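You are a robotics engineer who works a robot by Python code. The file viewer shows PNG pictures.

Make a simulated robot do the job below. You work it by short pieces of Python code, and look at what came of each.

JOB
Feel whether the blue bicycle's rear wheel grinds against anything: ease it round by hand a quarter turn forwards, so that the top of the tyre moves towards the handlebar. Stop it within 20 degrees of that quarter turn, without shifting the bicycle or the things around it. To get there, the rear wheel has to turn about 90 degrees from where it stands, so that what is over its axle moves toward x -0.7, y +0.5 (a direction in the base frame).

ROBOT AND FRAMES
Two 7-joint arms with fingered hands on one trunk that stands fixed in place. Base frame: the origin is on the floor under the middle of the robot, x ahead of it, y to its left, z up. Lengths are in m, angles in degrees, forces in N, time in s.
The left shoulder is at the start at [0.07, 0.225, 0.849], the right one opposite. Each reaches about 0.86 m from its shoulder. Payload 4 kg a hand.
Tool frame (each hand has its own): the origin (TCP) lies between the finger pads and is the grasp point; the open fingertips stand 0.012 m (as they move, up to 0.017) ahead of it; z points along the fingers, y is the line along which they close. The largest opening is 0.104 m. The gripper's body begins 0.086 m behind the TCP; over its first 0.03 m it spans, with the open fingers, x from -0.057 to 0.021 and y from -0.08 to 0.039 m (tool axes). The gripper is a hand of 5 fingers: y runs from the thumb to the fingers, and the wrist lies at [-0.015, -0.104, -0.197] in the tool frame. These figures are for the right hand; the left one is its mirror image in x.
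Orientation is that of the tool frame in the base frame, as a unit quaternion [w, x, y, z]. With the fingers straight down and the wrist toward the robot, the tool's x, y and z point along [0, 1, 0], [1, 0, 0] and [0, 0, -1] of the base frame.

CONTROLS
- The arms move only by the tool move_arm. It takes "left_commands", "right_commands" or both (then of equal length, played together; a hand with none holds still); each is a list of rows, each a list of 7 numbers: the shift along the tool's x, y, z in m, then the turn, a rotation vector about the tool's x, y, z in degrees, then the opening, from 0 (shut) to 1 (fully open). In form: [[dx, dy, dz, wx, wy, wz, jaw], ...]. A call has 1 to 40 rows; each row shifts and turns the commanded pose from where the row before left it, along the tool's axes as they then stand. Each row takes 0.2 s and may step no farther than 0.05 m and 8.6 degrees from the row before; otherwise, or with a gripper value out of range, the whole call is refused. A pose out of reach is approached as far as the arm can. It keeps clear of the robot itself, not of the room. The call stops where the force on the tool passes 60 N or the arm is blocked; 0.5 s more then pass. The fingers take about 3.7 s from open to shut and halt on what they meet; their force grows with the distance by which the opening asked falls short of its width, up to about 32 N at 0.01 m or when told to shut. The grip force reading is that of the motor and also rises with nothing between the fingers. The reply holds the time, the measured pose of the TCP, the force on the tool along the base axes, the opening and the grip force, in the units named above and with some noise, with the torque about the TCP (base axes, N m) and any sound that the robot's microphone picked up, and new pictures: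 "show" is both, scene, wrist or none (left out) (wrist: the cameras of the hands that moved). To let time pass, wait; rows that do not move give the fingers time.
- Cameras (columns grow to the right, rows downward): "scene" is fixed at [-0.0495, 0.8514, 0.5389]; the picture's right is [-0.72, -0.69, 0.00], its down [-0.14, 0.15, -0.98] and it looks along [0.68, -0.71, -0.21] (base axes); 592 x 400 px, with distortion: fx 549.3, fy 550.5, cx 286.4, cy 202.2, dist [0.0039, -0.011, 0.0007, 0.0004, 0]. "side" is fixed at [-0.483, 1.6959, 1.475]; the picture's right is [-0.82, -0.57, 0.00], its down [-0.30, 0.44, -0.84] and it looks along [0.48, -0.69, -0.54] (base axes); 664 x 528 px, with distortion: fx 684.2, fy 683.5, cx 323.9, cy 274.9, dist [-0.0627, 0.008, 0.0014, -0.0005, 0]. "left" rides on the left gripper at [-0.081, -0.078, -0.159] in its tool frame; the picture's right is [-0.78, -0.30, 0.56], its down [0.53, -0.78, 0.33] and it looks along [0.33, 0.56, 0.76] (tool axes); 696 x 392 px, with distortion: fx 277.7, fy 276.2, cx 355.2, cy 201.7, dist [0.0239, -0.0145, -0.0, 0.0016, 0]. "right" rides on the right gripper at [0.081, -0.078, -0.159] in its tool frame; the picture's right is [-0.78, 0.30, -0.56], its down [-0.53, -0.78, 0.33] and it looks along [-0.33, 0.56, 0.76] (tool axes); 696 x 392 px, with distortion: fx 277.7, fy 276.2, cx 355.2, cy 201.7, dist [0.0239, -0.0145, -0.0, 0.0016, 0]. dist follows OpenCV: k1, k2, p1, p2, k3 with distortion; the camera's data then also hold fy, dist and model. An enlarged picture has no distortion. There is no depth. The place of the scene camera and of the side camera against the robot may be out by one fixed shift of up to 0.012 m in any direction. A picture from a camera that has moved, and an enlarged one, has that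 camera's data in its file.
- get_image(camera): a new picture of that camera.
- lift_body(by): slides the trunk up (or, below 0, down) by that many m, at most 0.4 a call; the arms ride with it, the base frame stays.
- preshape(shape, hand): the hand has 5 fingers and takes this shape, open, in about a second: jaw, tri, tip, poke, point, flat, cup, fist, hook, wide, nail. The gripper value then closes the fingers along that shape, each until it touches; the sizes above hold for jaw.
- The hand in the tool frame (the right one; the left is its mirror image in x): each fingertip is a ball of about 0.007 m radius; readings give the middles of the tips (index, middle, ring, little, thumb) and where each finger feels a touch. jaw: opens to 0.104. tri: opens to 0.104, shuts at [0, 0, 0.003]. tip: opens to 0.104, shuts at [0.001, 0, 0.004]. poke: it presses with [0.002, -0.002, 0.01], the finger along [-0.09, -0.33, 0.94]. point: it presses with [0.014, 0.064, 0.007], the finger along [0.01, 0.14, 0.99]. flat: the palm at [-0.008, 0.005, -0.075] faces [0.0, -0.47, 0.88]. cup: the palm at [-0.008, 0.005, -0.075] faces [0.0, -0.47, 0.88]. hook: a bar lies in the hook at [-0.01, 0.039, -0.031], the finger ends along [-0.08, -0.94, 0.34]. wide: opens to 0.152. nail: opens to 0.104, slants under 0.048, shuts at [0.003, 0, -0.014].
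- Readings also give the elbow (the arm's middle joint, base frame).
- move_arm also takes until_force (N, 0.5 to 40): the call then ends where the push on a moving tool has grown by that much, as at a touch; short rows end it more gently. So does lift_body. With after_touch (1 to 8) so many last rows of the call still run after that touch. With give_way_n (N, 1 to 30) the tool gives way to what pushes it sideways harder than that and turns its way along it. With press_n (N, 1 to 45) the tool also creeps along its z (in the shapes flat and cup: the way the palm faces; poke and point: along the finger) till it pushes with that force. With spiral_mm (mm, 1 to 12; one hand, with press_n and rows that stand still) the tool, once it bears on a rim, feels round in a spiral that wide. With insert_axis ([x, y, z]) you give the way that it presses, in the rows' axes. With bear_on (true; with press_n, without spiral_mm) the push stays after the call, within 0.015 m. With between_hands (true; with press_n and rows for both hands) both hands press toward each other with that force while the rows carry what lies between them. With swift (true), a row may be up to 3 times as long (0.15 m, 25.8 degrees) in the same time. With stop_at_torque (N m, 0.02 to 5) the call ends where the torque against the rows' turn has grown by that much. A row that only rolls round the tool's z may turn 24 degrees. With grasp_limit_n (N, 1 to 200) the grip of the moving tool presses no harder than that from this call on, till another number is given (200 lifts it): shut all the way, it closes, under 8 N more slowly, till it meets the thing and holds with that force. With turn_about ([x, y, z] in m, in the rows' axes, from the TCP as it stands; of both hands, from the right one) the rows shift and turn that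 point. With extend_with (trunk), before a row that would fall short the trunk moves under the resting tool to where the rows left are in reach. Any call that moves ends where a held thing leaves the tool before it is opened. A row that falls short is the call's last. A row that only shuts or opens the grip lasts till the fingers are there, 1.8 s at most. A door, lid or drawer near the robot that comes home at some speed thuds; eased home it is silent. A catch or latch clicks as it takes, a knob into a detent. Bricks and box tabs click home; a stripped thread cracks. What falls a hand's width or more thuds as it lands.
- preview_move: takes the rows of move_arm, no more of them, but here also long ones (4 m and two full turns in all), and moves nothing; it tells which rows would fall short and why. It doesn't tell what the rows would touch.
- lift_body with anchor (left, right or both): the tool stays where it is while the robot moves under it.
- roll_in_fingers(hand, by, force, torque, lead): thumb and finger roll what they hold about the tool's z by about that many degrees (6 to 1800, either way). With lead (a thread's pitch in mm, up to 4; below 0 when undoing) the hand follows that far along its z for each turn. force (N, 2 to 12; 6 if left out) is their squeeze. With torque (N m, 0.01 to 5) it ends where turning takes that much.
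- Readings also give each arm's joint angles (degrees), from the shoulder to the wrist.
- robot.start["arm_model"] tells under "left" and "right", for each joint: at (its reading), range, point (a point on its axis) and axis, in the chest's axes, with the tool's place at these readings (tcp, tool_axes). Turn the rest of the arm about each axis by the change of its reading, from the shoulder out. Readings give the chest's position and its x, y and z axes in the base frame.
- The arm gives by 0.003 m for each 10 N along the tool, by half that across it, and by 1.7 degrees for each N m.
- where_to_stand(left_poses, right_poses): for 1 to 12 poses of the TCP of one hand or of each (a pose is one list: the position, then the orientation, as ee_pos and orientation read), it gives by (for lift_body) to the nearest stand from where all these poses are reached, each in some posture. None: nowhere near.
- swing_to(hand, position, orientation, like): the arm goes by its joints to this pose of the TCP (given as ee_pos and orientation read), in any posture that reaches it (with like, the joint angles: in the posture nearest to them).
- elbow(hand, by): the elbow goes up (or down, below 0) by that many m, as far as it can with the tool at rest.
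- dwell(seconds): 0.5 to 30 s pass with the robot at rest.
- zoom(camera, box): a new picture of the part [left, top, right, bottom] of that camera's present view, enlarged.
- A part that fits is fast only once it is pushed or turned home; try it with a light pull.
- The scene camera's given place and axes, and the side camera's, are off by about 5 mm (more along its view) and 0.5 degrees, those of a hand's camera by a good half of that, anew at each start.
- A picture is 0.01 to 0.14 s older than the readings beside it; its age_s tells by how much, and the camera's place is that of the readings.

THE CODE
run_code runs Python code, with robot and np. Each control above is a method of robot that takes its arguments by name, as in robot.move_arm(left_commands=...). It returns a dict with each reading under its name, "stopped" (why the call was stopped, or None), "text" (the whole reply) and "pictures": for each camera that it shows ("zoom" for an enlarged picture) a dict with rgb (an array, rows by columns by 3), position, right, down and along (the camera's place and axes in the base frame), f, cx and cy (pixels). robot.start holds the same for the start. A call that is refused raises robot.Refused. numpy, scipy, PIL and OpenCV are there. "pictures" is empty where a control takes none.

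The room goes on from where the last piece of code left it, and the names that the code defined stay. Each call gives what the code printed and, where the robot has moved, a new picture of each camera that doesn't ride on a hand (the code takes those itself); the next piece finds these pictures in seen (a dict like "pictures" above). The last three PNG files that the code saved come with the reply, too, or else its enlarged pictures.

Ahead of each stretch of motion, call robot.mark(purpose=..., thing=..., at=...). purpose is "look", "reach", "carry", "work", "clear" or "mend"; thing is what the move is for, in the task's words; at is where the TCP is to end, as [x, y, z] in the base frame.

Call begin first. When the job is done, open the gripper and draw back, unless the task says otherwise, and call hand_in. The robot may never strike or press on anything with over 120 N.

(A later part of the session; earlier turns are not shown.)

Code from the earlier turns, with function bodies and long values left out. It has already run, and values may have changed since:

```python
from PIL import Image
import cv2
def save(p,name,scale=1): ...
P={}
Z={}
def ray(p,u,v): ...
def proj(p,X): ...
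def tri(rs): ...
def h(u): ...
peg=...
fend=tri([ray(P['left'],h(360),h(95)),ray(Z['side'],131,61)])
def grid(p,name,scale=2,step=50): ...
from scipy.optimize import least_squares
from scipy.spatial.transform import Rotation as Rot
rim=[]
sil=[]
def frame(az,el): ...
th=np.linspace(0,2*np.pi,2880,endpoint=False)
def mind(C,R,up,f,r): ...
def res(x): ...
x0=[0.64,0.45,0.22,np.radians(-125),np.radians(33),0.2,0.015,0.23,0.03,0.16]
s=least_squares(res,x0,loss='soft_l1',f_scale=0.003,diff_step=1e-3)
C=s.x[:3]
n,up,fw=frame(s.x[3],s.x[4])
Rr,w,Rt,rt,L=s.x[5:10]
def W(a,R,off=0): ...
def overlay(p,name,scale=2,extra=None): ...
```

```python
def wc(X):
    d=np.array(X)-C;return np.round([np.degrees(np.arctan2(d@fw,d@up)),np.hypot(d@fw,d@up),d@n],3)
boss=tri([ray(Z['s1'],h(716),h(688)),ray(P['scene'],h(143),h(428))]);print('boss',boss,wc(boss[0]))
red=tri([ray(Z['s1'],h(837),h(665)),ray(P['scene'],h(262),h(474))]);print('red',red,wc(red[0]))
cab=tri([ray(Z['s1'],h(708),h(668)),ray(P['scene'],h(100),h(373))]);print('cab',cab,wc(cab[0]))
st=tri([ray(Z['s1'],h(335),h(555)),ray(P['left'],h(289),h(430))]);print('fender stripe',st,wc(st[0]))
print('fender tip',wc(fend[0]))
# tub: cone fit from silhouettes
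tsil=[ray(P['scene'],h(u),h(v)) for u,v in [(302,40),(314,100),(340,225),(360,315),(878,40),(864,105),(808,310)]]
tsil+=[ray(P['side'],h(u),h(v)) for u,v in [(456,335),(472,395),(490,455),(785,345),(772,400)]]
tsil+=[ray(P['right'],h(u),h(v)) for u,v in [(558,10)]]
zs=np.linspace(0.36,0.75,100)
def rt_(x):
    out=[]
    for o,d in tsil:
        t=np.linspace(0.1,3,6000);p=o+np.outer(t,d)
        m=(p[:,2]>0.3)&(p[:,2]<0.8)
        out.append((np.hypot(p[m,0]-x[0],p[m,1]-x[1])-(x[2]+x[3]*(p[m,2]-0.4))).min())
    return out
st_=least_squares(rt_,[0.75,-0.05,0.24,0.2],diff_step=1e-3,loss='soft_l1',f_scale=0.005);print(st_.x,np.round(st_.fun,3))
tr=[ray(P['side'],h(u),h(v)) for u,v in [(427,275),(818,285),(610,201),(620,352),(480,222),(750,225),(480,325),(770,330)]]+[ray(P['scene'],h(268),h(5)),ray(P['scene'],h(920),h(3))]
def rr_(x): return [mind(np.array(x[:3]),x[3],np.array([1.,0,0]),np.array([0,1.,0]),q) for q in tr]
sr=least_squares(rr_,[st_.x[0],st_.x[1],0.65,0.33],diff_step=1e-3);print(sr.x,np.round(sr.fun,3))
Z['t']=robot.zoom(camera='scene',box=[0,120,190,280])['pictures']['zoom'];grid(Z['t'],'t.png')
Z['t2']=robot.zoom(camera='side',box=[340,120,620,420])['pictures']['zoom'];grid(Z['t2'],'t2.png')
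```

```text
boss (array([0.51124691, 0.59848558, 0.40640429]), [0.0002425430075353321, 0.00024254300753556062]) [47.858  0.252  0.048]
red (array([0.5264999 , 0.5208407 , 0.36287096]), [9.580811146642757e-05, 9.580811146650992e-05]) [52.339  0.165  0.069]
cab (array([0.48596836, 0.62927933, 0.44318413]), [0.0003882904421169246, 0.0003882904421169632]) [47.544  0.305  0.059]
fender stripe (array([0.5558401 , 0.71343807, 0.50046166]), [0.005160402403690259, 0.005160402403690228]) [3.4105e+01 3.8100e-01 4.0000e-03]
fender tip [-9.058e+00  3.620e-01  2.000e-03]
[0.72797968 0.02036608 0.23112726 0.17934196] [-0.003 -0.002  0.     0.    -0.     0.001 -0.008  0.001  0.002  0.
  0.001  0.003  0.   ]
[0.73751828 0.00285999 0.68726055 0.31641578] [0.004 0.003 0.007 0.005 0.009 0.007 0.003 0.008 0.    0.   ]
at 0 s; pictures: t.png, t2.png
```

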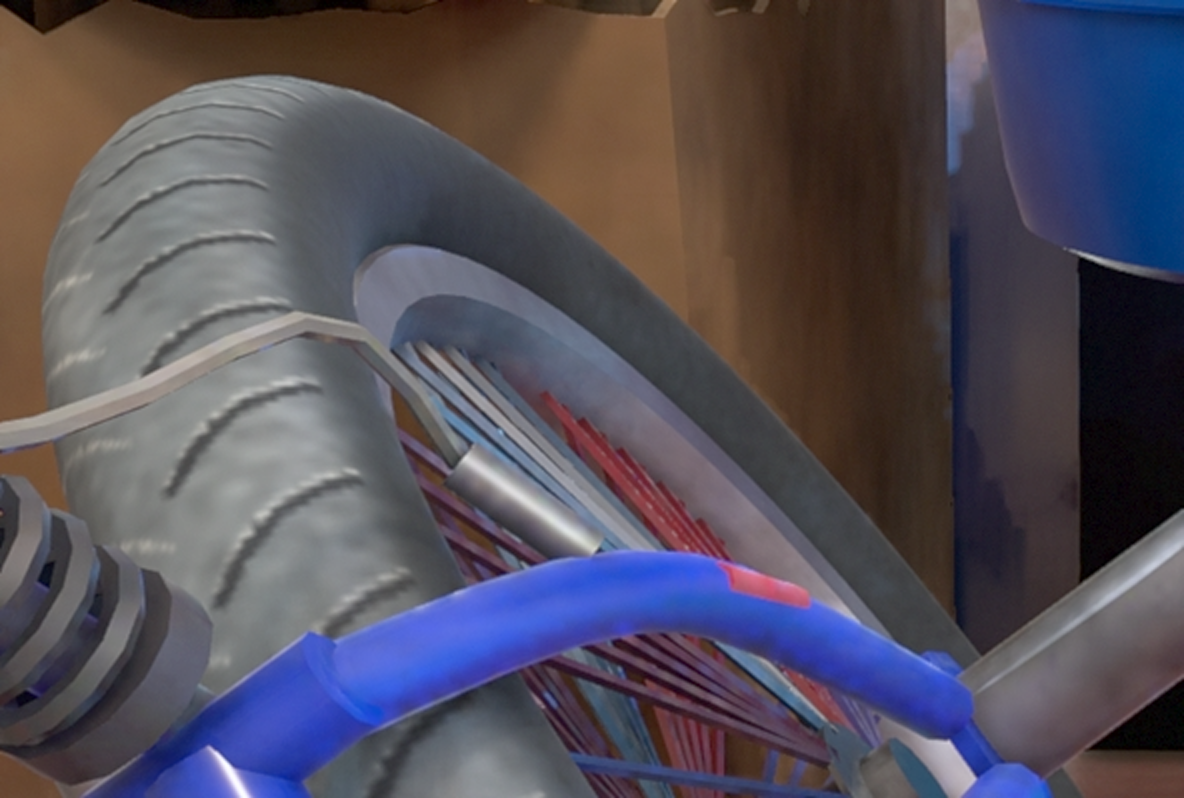

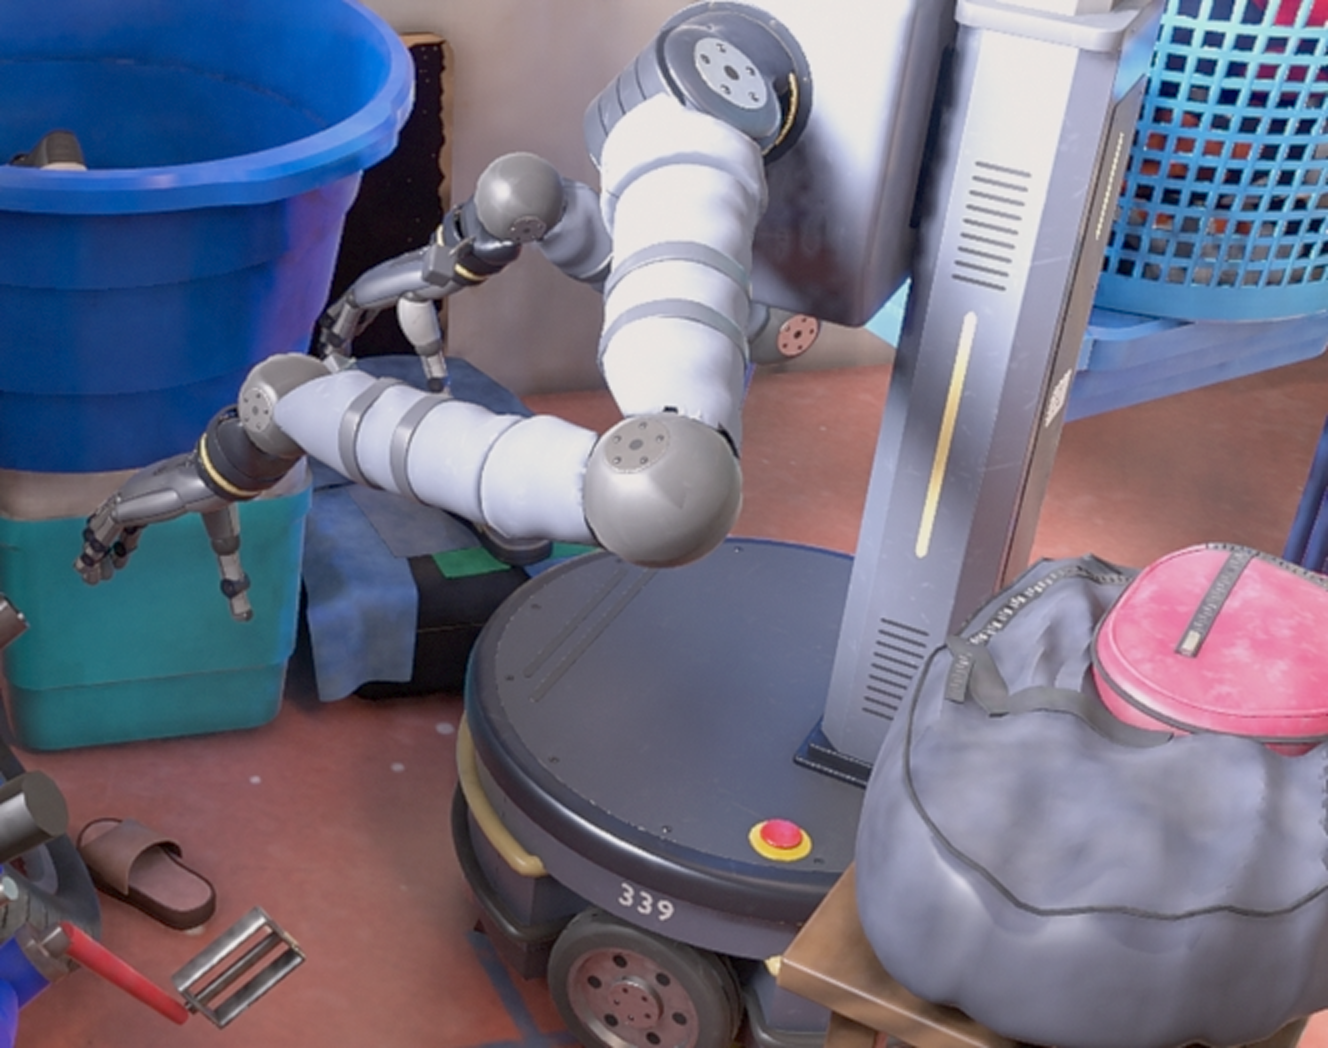

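```python
br=[ray(Z['t2'],h(u),h(v)) for u,v in [(482,660),(520,600),(740,540),(560,775),(680,835),(850,876)]]+[ray(P['scene'],h(u),h(v)) for u,v in [(1042,570),(1075,528),(1170,508),(1090,625),(1180,668)]]
def rb(x): return [mind(np.array([x[0],0,x[1]]),x[2],np.array([1.,0,0]),np.array([0,1.,0]),q) for q in br]
sb=least_squares(rb,[0.01,0.3,0.25],diff_step=1e-3,x_scale=0.1);print('base top',sb.x,np.round(sb.fun,3))
def floorpt(p,u,v,z=0):
    o,d=ray(p,u,v);return o+d*(z-o[2])/d[2]
print('teal',floorpt(P['scene'],250,358),floorpt(P['scene'],388,356))
def e(a): a=np.radians(a);return np.cos(a)*up+np.sin(a)*fw
def ori(psi,tau):
    t=np.radians(tau);z=-np.cos(t)*n+np.sin(t)*e(psi);y=np.cos(t)*e(psi)+np.sin(t)*n
    return np.stack([np.cross(y,z),y,z],1)
def quat(R): q=Rot.from_matrix(R).as_quat();return [q[3],q[0],q[1],q[2]]
def mat(q): return Rot.from_quat([q[1],q[2],q[3],q[0]]).as_matrix()
tipc=np.array([-0.0026,0.0003,0.0034])
def pose(a,psi,tau,off=0.0,Rc=0.238):
    R=ori(psi,tau);return W(a,Rc,rt+0.007+off)-R@tipc,R
A0=-62
def path(s,off=0): return pose(A0+90*s,-92+72*s,19-9*s,off)
def tubd(p):
    r=np.hypot(p[0]-0.73,p[1]-0.018)
    return min(r-(0.233+0.18*(p[2]-0.4)),np.hypot(r-0.31,p[2]-0.68)-0.02)
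def segd(p,a,b):
    t=np.clip((p-a)@(b-a)/((b-a)@(b-a)),0,1);return np.linalg.norm(p-a-t*(b-a))
poses=[]
for s_ in np.linspace(0,1,7):
    p,R=path(s_);wr=p+R@np.array([0.015,-0.104,-0.197]);cam=p+R@np.array([-0.081,-0.078,-0.159])
    poses.append(list(p)+quat(R))
    print(round(s_,2),np.round(p,3),'wrist',np.round(wr,3),'sh-wr',round(np.linalg.norm(wr-[0.07,0.225,0.71]),3),'tub',round(tubd(wr),3),round(tubd(cam),3),'peg',round(segd(wr,C,C+L*n),3),round(segd(cam,C,C+L*n),3),'cam',np.round(cam,3))
print(robot.where_to_stand(left_poses=[[float(t) for t in q] for q in poses])['text'])
am=robot.start['arm_model']['left'];pts=np.array(am['point']);print(np.linalg.norm(pts[3]-pts[1]),np.linalg.norm(pts[5]-pts[3]))
```

```text
base top [-0.00563066  0.26877728  0.24506606] [0.009 0.001 0.003 0.001 0.004 0.006 0.    0.002 0.003 0.002 0.007]
teal [0.71592011 0.16026983 0.        ] [ 0.51835741 -0.04124599  0.        ]
0.0 [0.824 0.354 0.361] wrist [0.627 0.35  0.465] sh-wr 0.621 tub 0.103 0.073 peg 0.152 0.092 cam [0.636 0.304 0.37 ]
0.17 [0.809 0.399 0.402] wrist [0.602 0.374 0.481] sh-wr 0.598 tub 0.13 0.088 peg 0.162 0.095 cam [0.631 0.322 0.393]
0.33 [0.782 0.444 0.434] wrist [0.571 0.396 0.49 ] sh-wr 0.573 tub 0.161 0.108 peg 0.172 0.1 cam [0.618 0.342 0.412]
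0.5 [0.743 0.488 0.454] wrist [0.535 0.415 0.491] sh-wr 0.548 tub 0.193 0.13 peg 0.182 0.104 cam [0.598 0.361 0.424]
0.67 [0.695 0.526 0.462] wrist [0.495 0.429 0.482] sh-wr 0.523 tub 0.226 0.155 peg 0.192 0.109 cam [0.572 0.378 0.43 ]
0.83 [0.641 0.558 0.457] wrist [0.454 0.436 0.465] sh-wr 0.502 tub 0.256 0.179 peg 0.201 0.114 cam [0.544 0.392 0.428]
1.0 [0.585 0.579 0.439] wrist [0.416 0.434 0.44 ] sh-wr 0.486 tub 0.282 0.202 peg 0.209 0.12 cam [0.514 0.399 0.418]
by: -0.3
0.3305799751951107 0.31058831272280674
at 0 s; pictures: scene, side
```

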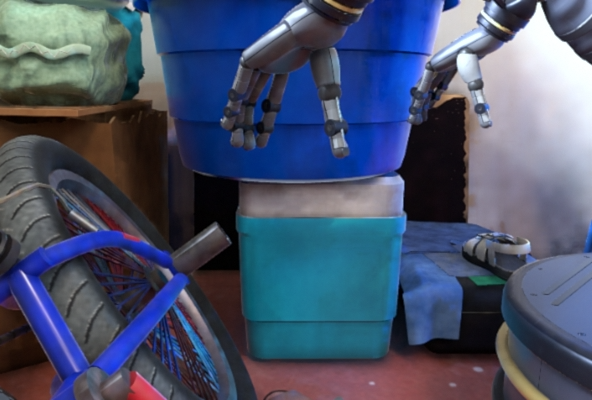

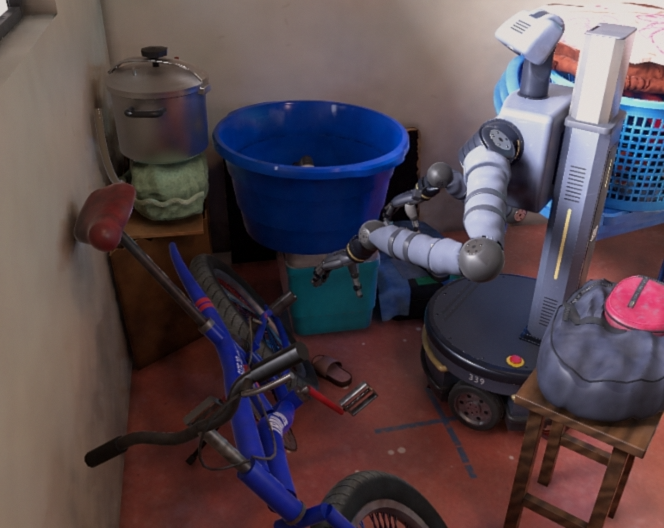

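```python
def fl(p,R): return [float(t) for t in list(p)+quat(R)]
for a,psi,tau in [(-62,-92,19),(-62,-92,10),(-62,-80,19),(-62,-80,28),(-58,-85,19),(-58,-75,19),(-55,-80,19),(-55,-70,19),(-50,-70,19),(-45,-70,19),(-30,-60,19),(-20,-50,15),(28,-20,10)]:
    p,R=pose(a,psi,tau);wr=p+R@np.array([0.015,-0.104,-0.197])
    r=robot.where_to_stand(left_poses=[fl(p,R)])
    by=r.get('by')
    print(a,psi,tau,r['text'],np.round(wr,3),'d@-0.15',round(np.linalg.norm(wr-[0.07,0.225,0.70]),3),'d@by',None if by is None else round(np.linalg.norm(wr-[0.07,0.225,0.85+by]),3),'tub',round(tubd(wr),3))
def rows_for(p0,R0,seq,jaw):
    rows=[]
    for i,(p,R) in enumerate(seq):
        j=jaw[i] if hasattr(jaw,'__len__') else jaw
        rows.append([float(t) for t in list(R0.T@(p-p0))+list(np.degrees(Rot.from_matrix(R0.T@R).as_rotvec()))+[j]])
        p0,R0=p,R
    return rows
p0=np.array(robot.start['left_ee_pos']);R0=mat(robot.start['left_orientation'])
print(robot.preview_move(left_commands=rows_for(p0,R0,[path(0,0.03)]+[path(s_) for s_ in np.linspace(0,1,10)],1.0))['text'])
```

```text
-62 -92 19 by: -0.3 [0.627 0.35  0.465] d@-0.15 0.617 d@by 0.577 tub 0.103
-62 -92 10 by: -0.3 [0.637 0.319 0.478] d@-0.15 0.617 d@by 0.58 tub 0.068
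-62 -80 19 by: -0.3 [0.615 0.334 0.437] d@-0.15 0.615 d@by 0.567 tub 0.097
-62 -80 28 by: -0.3 [0.608 0.364 0.418] d@-0.15 0.623 d@by 0.571 tub 0.13
-58 -85 19 by: -0.3 [0.617 0.353 0.461] d@-0.15 0.61 d@by 0.568 tub 0.11
-58 -75 19 by: -0.3 [0.609 0.338 0.437] d@-0.15 0.61 d@by 0.562 tub 0.103
-55 -80 19 by: -0.3 [0.61  0.355 0.457] d@-0.15 0.606 d@by 0.563 tub 0.114
-55 -70 19 by: -0.3 [0.604 0.339 0.434] d@-0.15 0.608 d@by 0.559 tub 0.105
-50 -70 19 by: -0.3 [0.599 0.354 0.448] d@-0.15 0.6 d@by 0.554 tub 0.119
-45 -70 19 by: -0.3 [0.592 0.369 0.46 ] d@-0.15 0.593 d@by 0.549 tub 0.133
-30 -60 19 by: -0.3 [0.563 0.396 0.469] d@-0.15 0.57 d@by 0.528 tub 0.168
-20 -50 15 by: -0.3 [0.545 0.397 0.475] d@-0.15 0.553 d@by 0.51 tub 0.175
28 -20 10 by: -0.1 [0.416 0.434 0.44 ] d@-0.15 0.481 d@by 0.51 tub 0.282
left hand would fall short: row 1, 2, 3, 4 (row 1: the arm is stretched; short by 0.023 m and 3.0 degrees; another posture of the arm reaches the last pose; with extend_with the robot looks for a place from which the rows are in reach)
left fingertips at the last pose, as now bent (base frame): [[0.62, 0.585, 0.486], [0.61, 0.597, 0.491], [0.596, 0.606, 0.499], [0.574, 0.603, 0.509], [0.557, 0.572, 0.388]]
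at 0 s; pictures: scene, side
```

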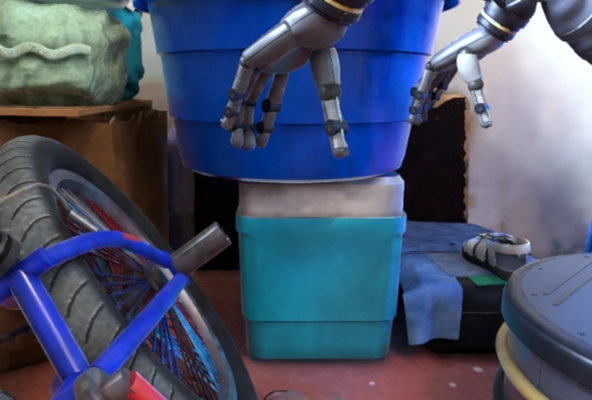

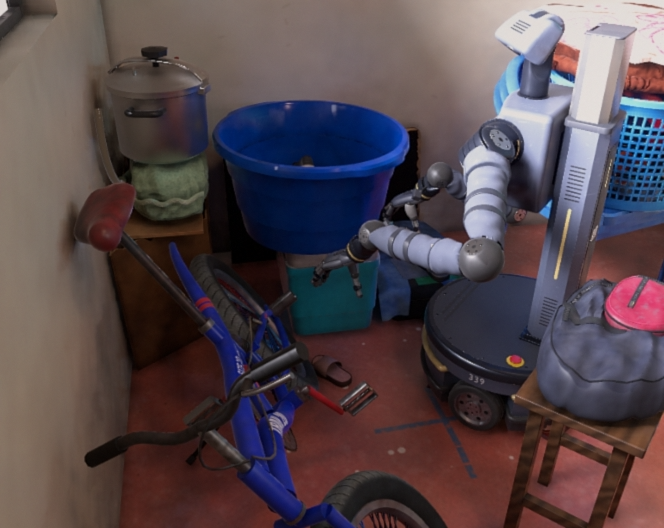

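```python
q_at=np.array(am['at']);axs=np.array(am['axis']);rng=np.array(am['range'])
def fk(q,cz):
    R=np.eye(3);t=np.zeros(3);P_=[];A_=[]
    for i in range(7):
        P_.append(R@pts[i]+t);A_.append(R@axs[i])
        Ri=Rot.from_rotvec(axs[i]/np.linalg.norm(axs[i])*np.radians(q[i]-q_at[i])).as_matrix()
        t=t+R@(pts[i]-Ri@pts[i]);R=R@Ri
    o=np.array([0,0,cz])
    return R@np.array(am['tcp'])+t+o,R@np.array(am['tool_axes']).T,np.array(P_)+o,np.array(A_)
def ik(q,p,R,cz):
    q=q.copy()
    for _ in range(80):
        pp,RR,P_,A_=fk(q,cz)
        er=np.r_[p-pp,0.3*Rot.from_matrix(R@RR.T).as_rotvec()]
        if np.linalg.norm(er)<1e-4: break
        J=np.r_[np.cross(A_,pp-P_).T,0.3*A_.T]
        q=np.clip(q+np.degrees(J.T@np.linalg.solve(J@J.T+4e-4*np.eye(6),er)),rng[:,0],rng[:,1])
    return q,np.linalg.norm(er),P_
def bez(p0,R0,pm,p1,R1,N):
    rv=Rot.from_matrix(R0.T@R1).as_rotvec();out=[]
    for i in range(1,N+1):
        u=i/N;u=u*u*(3-2*u)
        v=1-(1-u)**2
        out.append(((1-u)**2*p0+2*u*(1-u)*pm+u*u*p1,R0@Rot.from_rotvec(rv*v).as_matrix()))
    return out
A0=-60
def path(s,off=0): return pose(A0+90*s,-76+62*s,15-8*s,off)
p1,R1=path(0,0.02)
app=bez(p0,R0,np.array([0.62,0.43,0.47]),p1,R1,20)
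stroke=[path(s_) for s_ in np.linspace(0,1,10)]
q=q_at.copy()
for cz in np.linspace(0.85,0.70,6): q,er,P_=ik(q,p0,R0,cz)
print(np.round(q),np.round(P_[3],2))
hb=np.array([[x,y,z] for x in(-0.028,0.058) for y in(-0.055,0.041) for z in(-0.129,-0.07,-0.012)])
for p,R in app+stroke:
    q,er,P_=ik(q,p,R,0.70)
    cam=p+R@np.array([-0.081,-0.078,-0.159]);H=p+hb@R.T
    arm=[P_[3]+(P_[5]-P_[3])*t for t in np.linspace(0,1,8)]+[P_[6]]
    print(np.round(p,3),np.round(q),round(er,4),'elb',np.round(P_[3],2),'tub arm/cam/hand %.3f %.3f %.3f'%(min(map(tubd,arm)),tubd(cam),min(map(tubd,H))),'peg %.3f %.3f %.3f'%(min(segd(a,C,C+L*n) for a in arm),segd(cam,C,C+L*n),min(segd(a,C,C+L*n) for a in H)))
for dz in (0.13,0.15):
    d=np.array([0,0,dz])
    print(dz,robot.preview_move(left_commands=rows_for(p0,R0,[(p+d,R) for p,R in [(p0,R0)]+app+stroke],1.0))['text'])
```

```text
[-58.  60.  63. 135.  69. -67.  19.] [-0.05  0.52  0.61]
[0.35  0.432 0.475] [-58.  60.  63. 135.  68. -66.  19.] 0.0 elb [-0.05  0.52  0.61] tub arm/cam/hand 0.297 0.241 0.197 peg 0.431 0.427 0.246
[0.361 0.431 0.475] [-58.  62.  61. 135.  65. -64.  20.] 0.0 elb [-0.04  0.52  0.62] tub arm/cam/hand 0.289 0.235 0.189 peg 0.423 0.419 0.238
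[0.379 0.431 0.474] [-57.  64.  58. 135.  60. -61.  21.] 0.0 elb [-0.03  0.53  0.62] tub arm/cam/hand 0.277 0.226 0.176 peg 0.412 0.407 0.226
[0.402 0.43  0.473] [-57.  68.  55. 134.  54. -58.  23.] 0.0 elb [-0.01  0.54  0.63] tub arm/cam/hand 0.262 0.216 0.162 peg 0.396 0.389 0.211
[0.43  0.429 0.472] [-56.  73.  50. 132.  46. -54.  27.] 0.0001 elb [0.01 0.54 0.64] tub arm/cam/hand 0.245 0.206 0.146 peg 0.376 0.367 0.194
[0.461 0.427 0.469] [-55.  79.  44. 130.  36. -50.  33.] 0.0 elb [0.04 0.55 0.66] tub arm/cam/hand 0.227 0.197 0.132 peg 0.353 0.340 0.176
[0.494 0.424 0.465] [-54.  87.  38. 127.  24. -46.  43.] 0.0 elb [0.08 0.55 0.68] tub arm/cam/hand 0.210 0.191 0.121 peg 0.328 0.310 0.159
[0.529 0.42  0.461] [-56.  97.  34. 122.  12. -44.  56.] 0.0 elb [0.12 0.55 0.71] tub arm/cam/hand 0.194 0.189 0.116 peg 0.300 0.277 0.147
[0.564 0.415 0.455] [-62. 106.  34. 117.   1. -44.  67.] 0.0 elb [0.17 0.54 0.73] tub arm/cam/hand 0.182 0.179 0.098 peg 0.272 0.243 0.137
[0.6   0.409 0.448] [-66. 114.  34. 111.  -7. -45.  76.] 0.0001 elb [0.21 0.52 0.74] tub arm/cam/hand 0.174 0.159 0.077 peg 0.244 0.208 0.116
[0.634 0.403 0.44 ] [-66. 126.  26. 104. -13. -47.  90.] 0.0001 elb [0.26 0.49 0.77] tub arm/cam/hand 0.168 0.139 0.057 peg 0.217 0.175 0.103
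[0.667 0.395 0.432] [-66. 141.  15.  97. -16. -50. 106.] 0.0031 elb [0.31 0.43 0.79] tub arm/cam/hand 0.148 0.120 0.040 peg 0.194 0.146 0.101
[0.698 0.387 0.423] [-66. 147.  13.  90. -16. -51. 112.] 0.0517 elb [0.33 0.4  0.8 ] tub arm/cam/hand 0.126 0.101 0.024 peg 0.206 0.122 0.107
[0.726 0.379 0.414] [-66. 147.  16.  84. -16. -50. 111.] 0.1109 elb [0.33 0.4  0.8 ] tub arm/cam/hand 0.113 0.084 0.011 peg 0.234 0.106 0.110
[0.751 0.37  0.404] [-66. 147.  18.  79. -16. -49. 111.] 0.1623 elb [0.33 0.4  0.8 ] tub arm/cam/hand 0.099 0.068 -0.000 peg 0.257 0.100 0.120
[0.772 0.363 0.396] [-66. 147.  19.  75. -16. -49. 111.] 0.206 elb [0.33 0.4  0.8 ] tub arm/cam/hand 0.085 0.054 -0.009 peg 0.273 0.102 0.128
[0.789 0.356 0.389] [-66. 147.  20.  72. -16. -48. 111.] 0.2413 elb [0.33 0.4  0.8 ] tub arm/cam/hand 0.077 0.043 -0.014 peg 0.286 0.108 0.135
[0.802 0.351 0.383] [-66. 147.  21.  70. -16. -48. 111.] 0.2676 elb [0.33 0.4  0.8 ] tub arm/cam/hand 0.073 0.035 -0.018 peg 0.296 0.116 0.142
[0.81  0.348 0.379] [-66. 147.  21.  69. -15. -48. 111.] 0.2841 elb [0.33 0.4  0.8 ] tub arm/cam/hand 0.071 0.029 -0.020 peg 0.302 0.121 0.148
[0.813 0.346 0.378] [-66. 147.  21.  68. -15. -48. 112.] 0.2898 elb [0.33 0.4  0.8 ] tub arm/cam/hand 0.071 0.027 -0.021 peg 0.304 0.123 0.150
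[0.822 0.36  0.366] [-66. 147.  20.  66. -17. -47. 115.] 0.3149 elb [0.33 0.4  0.8 ] tub arm/cam/hand 0.081 0.039 -0.004 peg 0.313 0.116 0.147
[0.813 0.389 0.394] [-66. 147.  19.  66. -14. -50. 117.] 0.2779 elb [0.33 0.4  0.8 ] tub arm/cam/hand 0.088 0.050 0.018 peg 0.307 0.114 0.149
[0.798 0.42  0.418] [-66. 147.  17.  68. -12. -54. 120.] 0.2387 elb [0.33 0.4  0.8 ] tub arm/cam/hand 0.097 0.064 0.041 peg 0.298 0.113 0.151
[0.777 0.45  0.437] [-66. 147.  15.  70.  -9. -58. 124.] 0.199 elb [0.33 0.4  0.8 ] tub arm/cam/hand 0.110 0.080 0.067 peg 0.284 0.113 0.154
[0.751 0.479 0.451] [-66. 147.  12.  74.  -6. -63. 128.] 0.1616 elb [0.33 0.4  0.8 ] tub arm/cam/hand 0.124 0.098 0.094 peg 0.267 0.113 0.157
[0.721 0.506 0.46 ] [-66. 147.   9.  77.  -3. -68. 133.] 0.1298 elb [0.33 0.4  0.8 ] tub arm/cam/hand 0.141 0.117 0.122 peg 0.250 0.114 0.160
[0.688 0.531 0.462] [-66. 147.   5.  82.   0. -74. 139.] 0.1068 elb [0.33 0.4  0.79] tub arm/cam/hand 0.157 0.137 0.152 peg 0.237 0.116 0.163
[0.652 0.552 0.459] [-66. 147.   2.  86.   4. -80. 146.] 0.0955 elb [0.33 0.4  0.79] tub arm/cam/hand 0.173 0.156 0.171 peg 0.230 0.118 0.166
[0.615 0.569 0.45 ] [-66. 146.   0.  90.   7. -85. 152.] 0.0964 elb [0.33 0.41 0.79] tub arm/cam/hand 0.188 0.176 0.194 peg 0.229 0.120 0.170
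[0.578 0.581 0.436] [-66. 143.   0.  93.   9. -91. 159.] 0.1085 elb [0.32 0.42 0.79] tub arm/cam/hand 0.203 0.194 0.221 peg 0.230 0.123 0.173
0.13 every row is in reach
left fingertips at the last pose, as now bent (base frame): [[0.61, 0.593, 0.613], [0.599, 0.605, 0.617], [0.585, 0.614, 0.623], [0.563, 0.609, 0.632], [0.552, 0.568, 0.514]]
0.15 every row is in reach
left fingertips at the last pose, as now bent (base frame): [[0.61, 0.593, 0.633], [0.599, 0.605, 0.637], [0.585, 0.614, 0.643], [0.563, 0.609, 0.652], [0.552, 0.568, 0.534]]
at 0 s; pictures: scene, side
```

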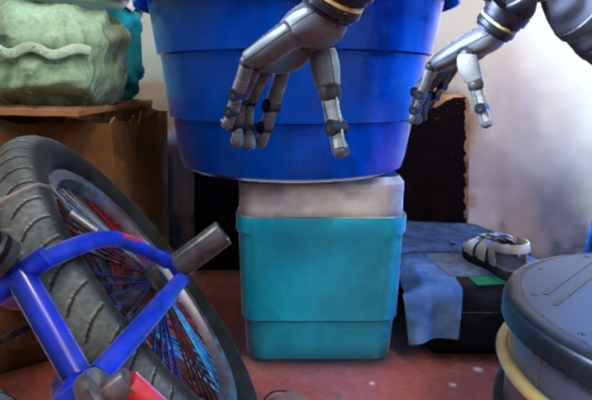

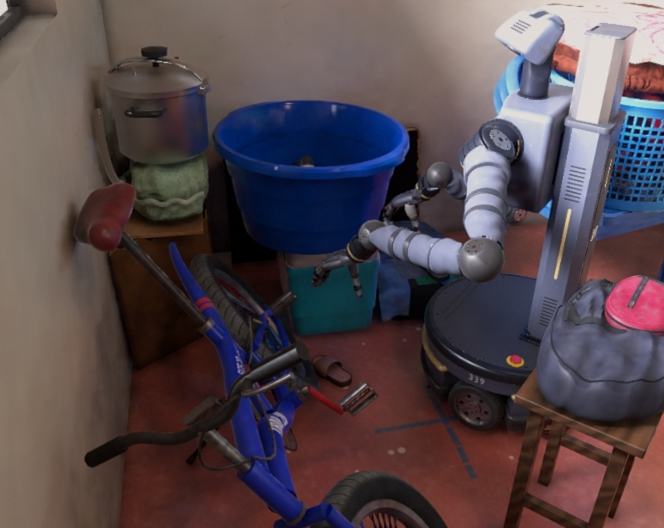

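```python
def onplane_y(u,v,y):
    o,d=ray(P['scene'],h(u),h(v));X=o+d*(y-o[1])/d[1];return np.round(R0.T@(X-p0),3)
for nm,u,v,y in [('little knuckle',490,112,0.475),('back mid',545,58,0.475),('back root',605,12,0.46),('ring front',628,3,0.446),('thumb tip',681,303,0.432),('little tip',455,250,0.475),('index tip',523,285,0.426),('thumb base',650,110,0.432)]:
    print(nm,onplane_y(u,v,y))
Z['h']=robot.zoom(camera='side',box=[295,200,425,303])['pictures']['zoom']
def tubpts():
    return [np.array([0.73+(0.233+0.18*(z-0.4))*np.cos(t),0.018+(0.233+0.18*(z-0.4))*np.sin(t),z]) for z in (0.38,0.48,0.58,0.66) for t in np.radians(np.arange(30,260,10))]
def dots(p,X,name,scale=2):
    im=cv2.resize(np.asarray(p['rgb']).astype(np.uint8),None,fx=scale,fy=scale,interpolation=cv2.INTER_CUBIC).copy()
    for x in X:
        if (x-p['position'])@p['along']<0.02: continue
        uv=(proj(p,x)[0]+0.5)*scale-0.5
        if np.abs(uv).max()<4000: cv2.circle(im,(int(uv[0]),int(uv[1])),3,(255,255,0),-1)
    Image.fromarray(im).save(name)
hp=[p0+R0@np.array(t) for t in [(0.015,-0.104,-0.197),(0.015,-0.045,-0.12),(-0.012,0.03,-0.075),(0.045,0.025,-0.075),(-0.081,-0.078,-0.159),(0,0,0)]]
dots(Z['h'],hp,'h.png');dots(P['scene'],tubpts()+hp,'o2.png');dots(P['right'],tubpts(),'o3.png')
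```

```text
little knuckle [ 0.043  0.023 -0.093]
back mid [ 0.043 -0.016 -0.116]
back root [ 0.028 -0.04  -0.136]
ring front [ 0.014 -0.042 -0.141]
thumb tip [ 0.    -0.066 -0.002]
little tip [ 0.043  0.052 -0.025]
index tip [-0.006  0.051 -0.003]
thumb base [ 0.    -0.044 -0.094]
at 0 s; pictures: h.png, o2.png, o3.png
```

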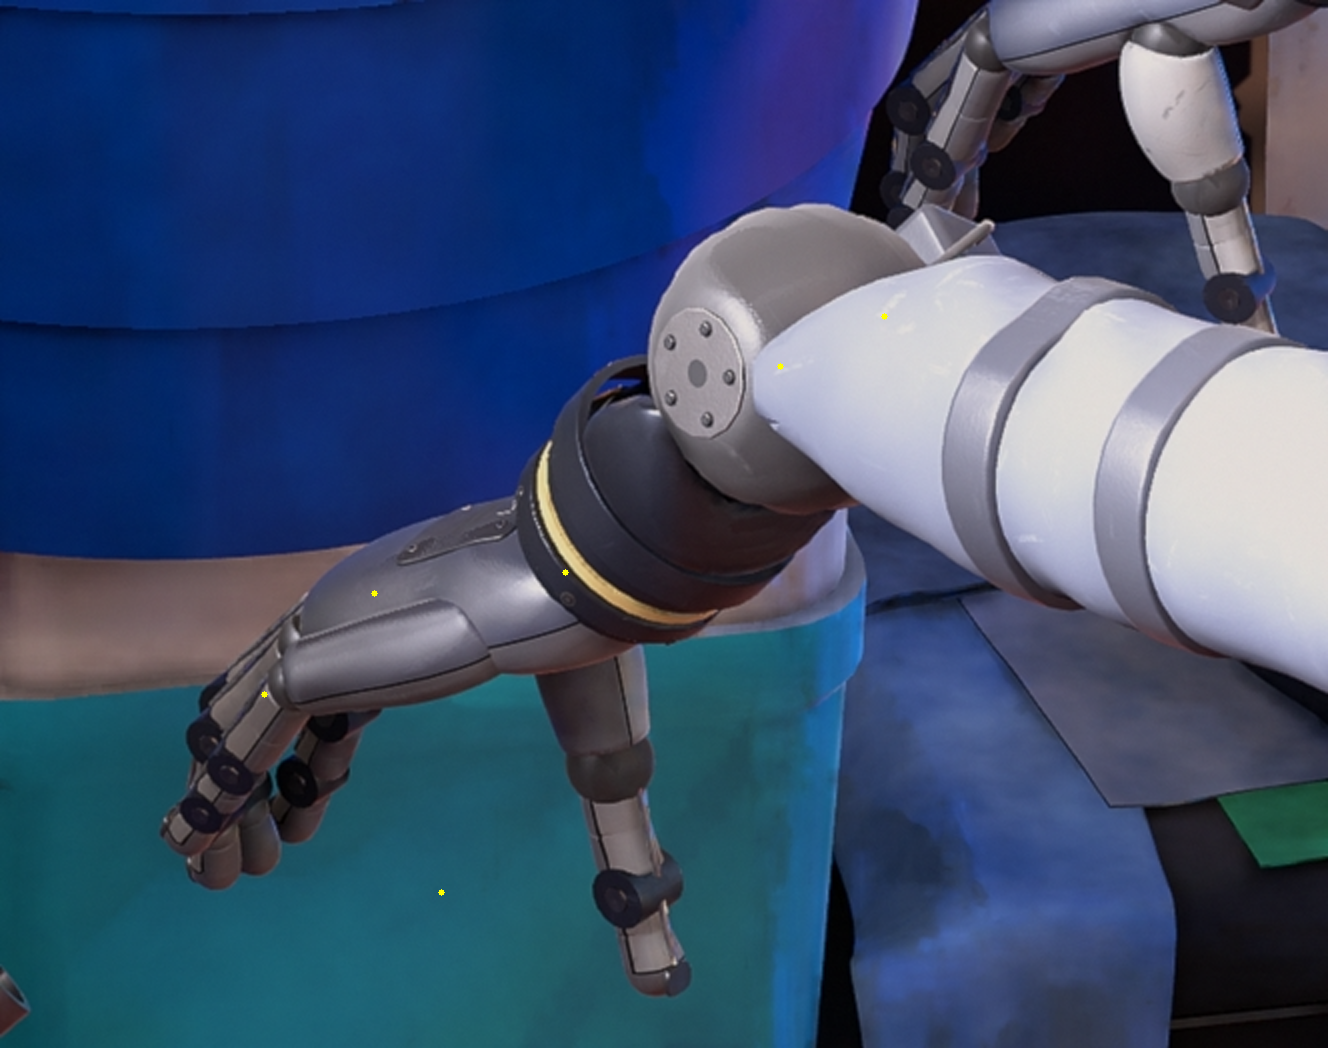

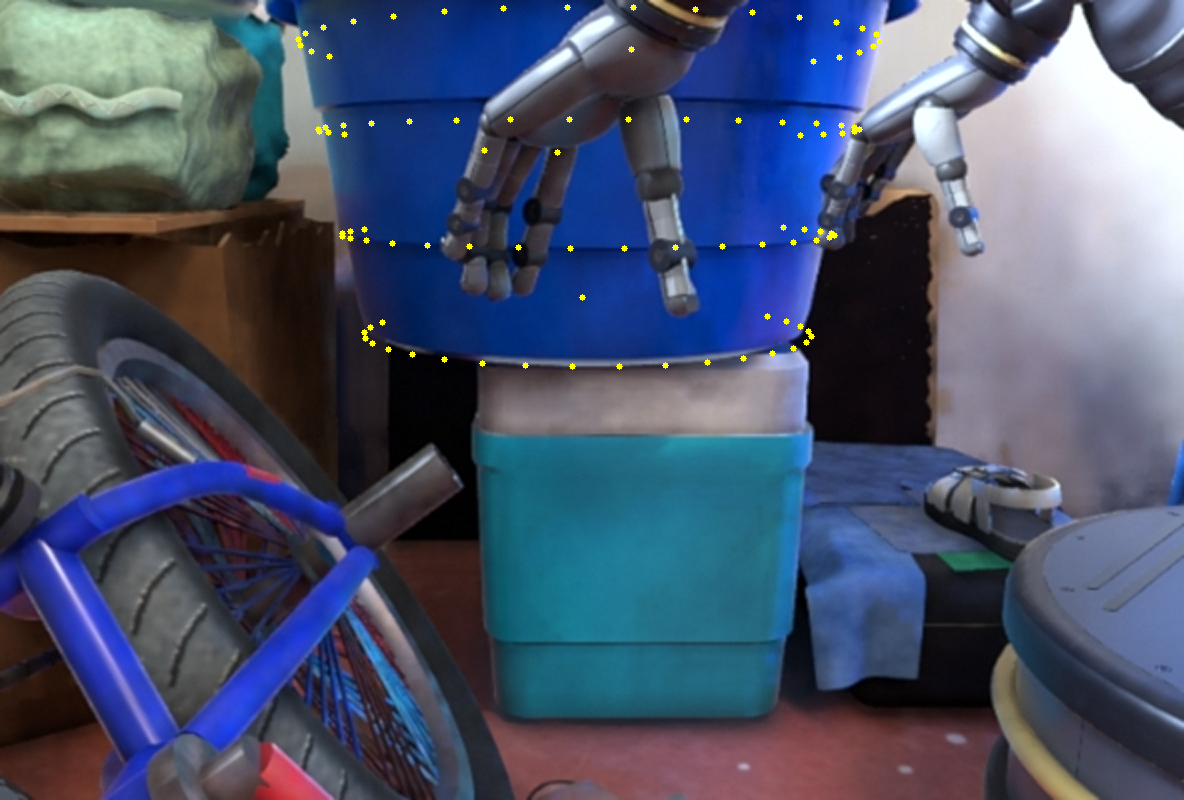

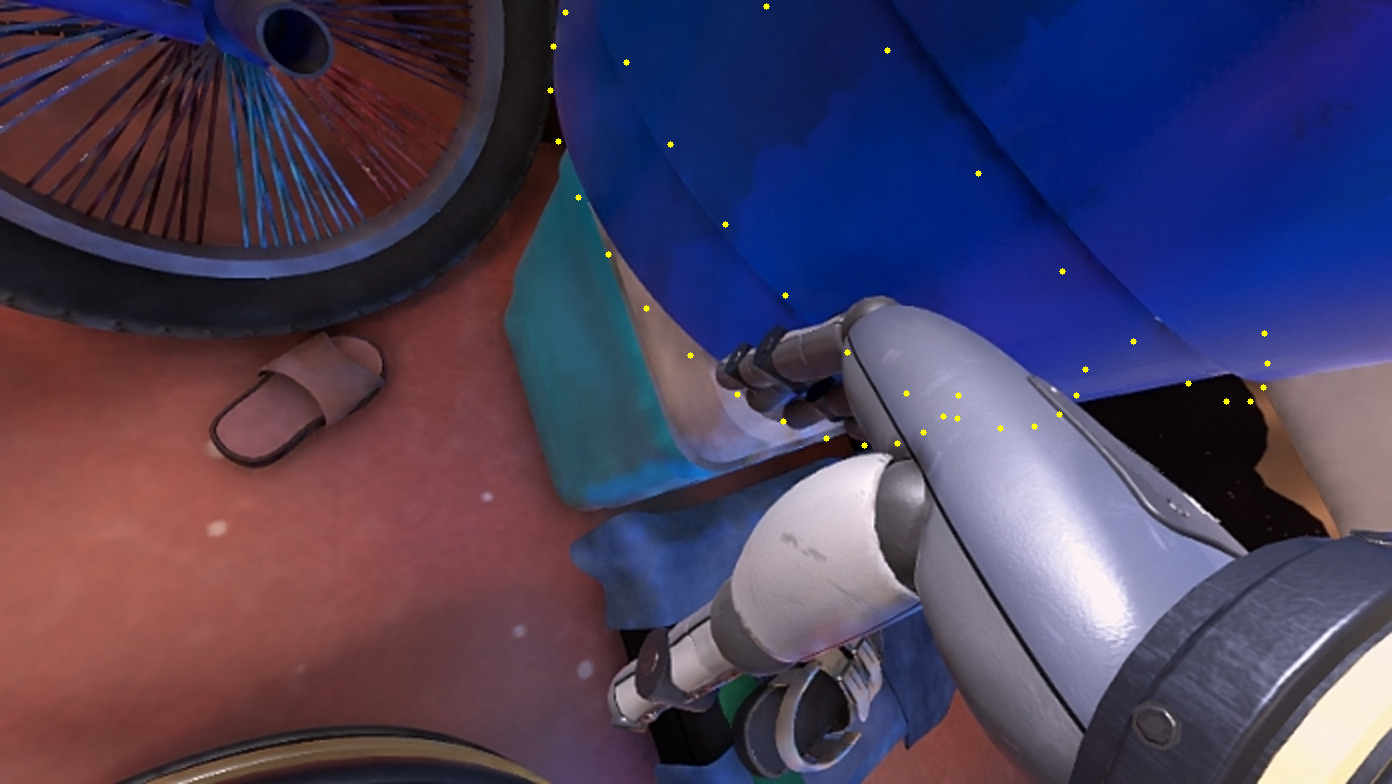

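```python
HS=[((-0.012,0.028,-0.08),0.013),((0.045,0.022,-0.085),0.013),((-0.005,-0.02,-0.10),0.018),((0.04,-0.02,-0.10),0.018),((0.015,-0.068,-0.148),0.045),((0.015,-0.104,-0.197),0.048),((-0.085,-0.085,-0.17),0.03),((0.048,0.0,-0.03),0.012),((0.048,-0.02,-0.04),0.012),((0.03,0.0,-0.024),0.012),((0.0,-0.04,-0.05),0.015),((0.0,-0.03,-0.025),0.012),((-0.008,0.02,-0.035),0.01)]
stay=[C+0.065*n,W(50,0.10,0.072),red[0],W(56,0.22,0.055),W(60,0.29,0.015)]
cable=[W(53,0.21,0.055),boss[0],cab[0],W(55,0.40,0.04)]
chain=[C+0.065*n,W(92,0.15,0.06),W(92,0.33,0.02)]
fen=[fend[0],W(12,0.375,0),st[0]]
def poly(p,l): return min(segd(p,l[i],l[i+1]) for i in range(len(l)-1))
def clear(p,R):
    S=[(p+R@np.array(c),r) for c,r in HS]
    return dict(tub=min(tubd(c)-r for c,r in S),peg=min(segd(c,C,C+L*n)-r-0.02 for c,r in S),stay=min(min(poly(c,stay),poly(c,chain))-r-0.011 for c,r in S),cable=min(poly(c,cable)-r-0.006 for c,r in S),fen=min(poly(c,fen)-r-0.03 for c,r in S))
def show(d): return ' '.join('%s %.3f'%kv for kv in d.items())
for a,psi,tau in [(-60,-76,15),(-60,-76,22),(-60,-85,22),(-60,-85,28),(-58,-80,22),(-58,-85,25),(-58,-90,28),(-56,-80,24),(30,-14,7),(30,-25,10),(32,-25,10),(32,-35,10),(32,-15,15),(34,-25,10)]:
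    p,R=pose(a,psi,tau);wr=p+R@np.array([0.015,-0.104,-0.197])
    print(a,psi,tau,show(clear(p,R)),'reach',round(np.linalg.norm(wr-[0.07,0.225,0.70]),3))
A0=-58
def path(s,off=0): return pose(A0+90*s,-84+64*s,24-12*s,off)
p1,R1=path(0,0.012)
p1=p1-0.0*e(-84)
app=bez(p0,R0,np.array([0.70,0.44,0.47]),p1,R1,20)
stroke=[path(s_) for s_ in np.linspace(0,1,10)]
for p,R in app+stroke: print(np.round(p,3),wc(p),show(clear(p,R)))
for dz in (0.12,0.15):
    d=np.array([0,0,dz])
    print(dz,robot.preview_move(left_commands=rows_for(p0,R0,[(p+d,R) for p,R in [(p0,R0)]+app+stroke],1.0))['text'])
```

```text
-60 -76 15 tub 0.009 peg 0.061 stay 0.119 cable 0.217 fen 0.195 reach 0.611
-60 -76 22 tub 0.032 peg 0.040 stay 0.095 cable 0.191 fen 0.193 reach 0.615
-60 -85 22 tub 0.037 peg 0.028 stay 0.089 cable 0.188 fen 0.190 reach 0.614
-60 -85 28 tub 0.042 peg 0.012 stay 0.069 cable 0.166 fen 0.188 reach 0.621
-58 -80 22 tub 0.041 peg 0.031 stay 0.090 cable 0.185 fen 0.184 reach 0.612
-58 -85 25 tub 0.044 peg 0.019 stay 0.078 cable 0.173 fen 0.181 reach 0.615
-58 -90 28 tub 0.047 peg 0.013 stay 0.069 cable 0.163 fen 0.179 reach 0.62
-56 -80 24 tub 0.047 peg 0.023 stay 0.082 cable 0.174 fen 0.175 reach 0.611
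30 -14 7 tub 0.156 peg 0.070 stay 0.035 cable 0.024 fen 0.090 reach 0.477
30 -25 10 tub 0.183 peg 0.076 stay 0.033 cable 0.025 fen 0.084 reach 0.475
32 -25 10 tub 0.189 peg 0.079 stay 0.028 cable 0.019 fen 0.085 reach 0.472
32 -35 10 tub 0.211 peg 0.097 stay 0.030 cable 0.023 fen 0.080 reach 0.467
32 -15 15 tub 0.175 peg 0.056 stay 0.021 cable 0.014 fen 0.093 reach 0.491
34 -25 10 tub 0.195 peg 0.082 stay 0.023 cable 0.015 fen 0.087 reach 0.47
[0.351 0.432 0.475] [67.479  0.246  0.273] tub 0.212 peg 0.251 stay 0.194 cable 0.193 fen 0.263
[0.366 0.432 0.475] [65.361  0.237  0.267] tub 0.206 peg 0.241 stay 0.185 cable 0.185 fen 0.258
[0.388 0.432 0.474] [61.783  0.223  0.256] tub 0.196 peg 0.227 stay 0.173 cable 0.174 fen 0.247
[0.417 0.432 0.473] [56.586  0.207  0.242] tub 0.185 peg 0.209 stay 0.161 cable 0.163 fen 0.234
[0.451 0.432 0.472] [49.558  0.19   0.226] tub 0.171 peg 0.190 stay 0.148 cable 0.155 fen 0.222
[0.488 0.431 0.469] [40.524  0.174  0.208] tub 0.158 peg 0.172 stay 0.136 cable 0.149 fen 0.212
[0.527 0.429 0.466] [29.55   0.162  0.19 ] tub 0.148 peg 0.156 stay 0.128 cable 0.150 fen 0.205
[0.566 0.426 0.461] [17.17   0.155  0.172] tub 0.131 peg 0.142 stay 0.117 cable 0.147 fen 0.198
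[0.604 0.422 0.455] [4.401 0.155 0.154] tub 0.113 peg 0.129 stay 0.113 cable 0.153 fen 0.186
[0.64  0.417 0.449] [-7.645  0.159  0.137] tub 0.098 peg 0.124 stay 0.115 cable 0.164 fen 0.173
[0.674 0.411 0.441] [-18.249   0.168   0.121] tub 0.084 peg 0.113 stay 0.122 cable 0.169 fen 0.162
[0.705 0.404 0.432] [-27.207   0.179   0.107] tub 0.073 peg 0.083 stay 0.128 cable 0.169 fen 0.154
[0.732 0.397 0.423] [-34.638   0.191   0.095] tub 0.063 peg 0.057 stay 0.124 cable 0.163 fen 0.153
[0.755 0.389 0.414] [-40.762   0.202   0.084] tub 0.055 peg 0.038 stay 0.111 cable 0.162 fen 0.155
[0.774 0.381 0.405] [-45.782   0.212   0.076] tub 0.049 peg 0.026 stay 0.102 cable 0.164 fen 0.160
[0.789 0.374 0.397] [-49.842   0.221   0.069] tub 0.043 peg 0.020 stay 0.097 cable 0.169 fen 0.167
[0.801 0.367 0.39 ] [-53.018   0.228   0.064] tub 0.039 peg 0.020 stay 0.093 cable 0.174 fen 0.174
[0.809 0.362 0.384] [-55.333   0.233   0.06 ] tub 0.036 peg 0.022 stay 0.092 cable 0.179 fen 0.180
[0.814 0.359 0.38 ] [-56.766   0.237   0.058] tub 0.034 peg 0.025 stay 0.092 cable 0.182 fen 0.184
[0.816 0.358 0.379] [-57.262   0.238   0.058] tub 0.033 peg 0.026 stay 0.092 cable 0.184 fen 0.186
[0.821 0.366 0.372] [-5.7262e+01  2.3800e-01  4.6000e-02] tub 0.043 peg 0.022 stay 0.082 cable 0.177 fen 0.182
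[0.811 0.396 0.399] [-4.7267e+01  2.3800e-01  4.6000e-02] tub 0.065 peg 0.024 stay 0.085 cable 0.163 fen 0.146
[0.794 0.426 0.422] [-37.276   0.238   0.046] tub 0.078 peg 0.028 stay 0.089 cable 0.149 fen 0.116
[0.772 0.456 0.44 ] [-27.288   0.238   0.046] tub 0.091 peg 0.033 stay 0.090 cable 0.134 fen 0.089
[0.745 0.485 0.453] [-17.304   0.239   0.046] tub 0.105 peg 0.038 stay 0.089 cable 0.121 fen 0.079
[0.714 0.512 0.461] [-7.323  0.239  0.046] tub 0.121 peg 0.043 stay 0.084 cable 0.110 fen 0.078
[0.681 0.536 0.462] [2.655 0.239 0.046] tub 0.137 peg 0.049 stay 0.071 cable 0.092 fen 0.083
[0.645 0.556 0.458] [12.63   0.239  0.046] tub 0.153 peg 0.056 stay 0.061 cable 0.078 fen 0.081
[0.608 0.572 0.448] [22.602  0.239  0.046] tub 0.168 peg 0.062 stay 0.052 cable 0.051 fen 0.082
[0.571 0.583 0.432] [32.572  0.239  0.046] tub 0.181 peg 0.068 stay 0.025 cable 0.017 fen 0.089
0.12 every row is in reach
left fingertips at the last pose, as now bent (base frame): [[0.604, 0.588, 0.6], [0.594, 0.6, 0.605], [0.581, 0.609, 0.613], [0.558, 0.605, 0.622], [0.544, 0.578, 0.5]]
0.15 every row is in reach
left fingertips at the last pose, as now bent (base frame): [[0.604, 0.588, 0.63], [0.594, 0.6, 0.635], [0.581, 0.609, 0.643], [0.558, 0.605, 0.652], [0.544, 0.578, 0.53]]
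at 0 s; pictures: scene, side
```

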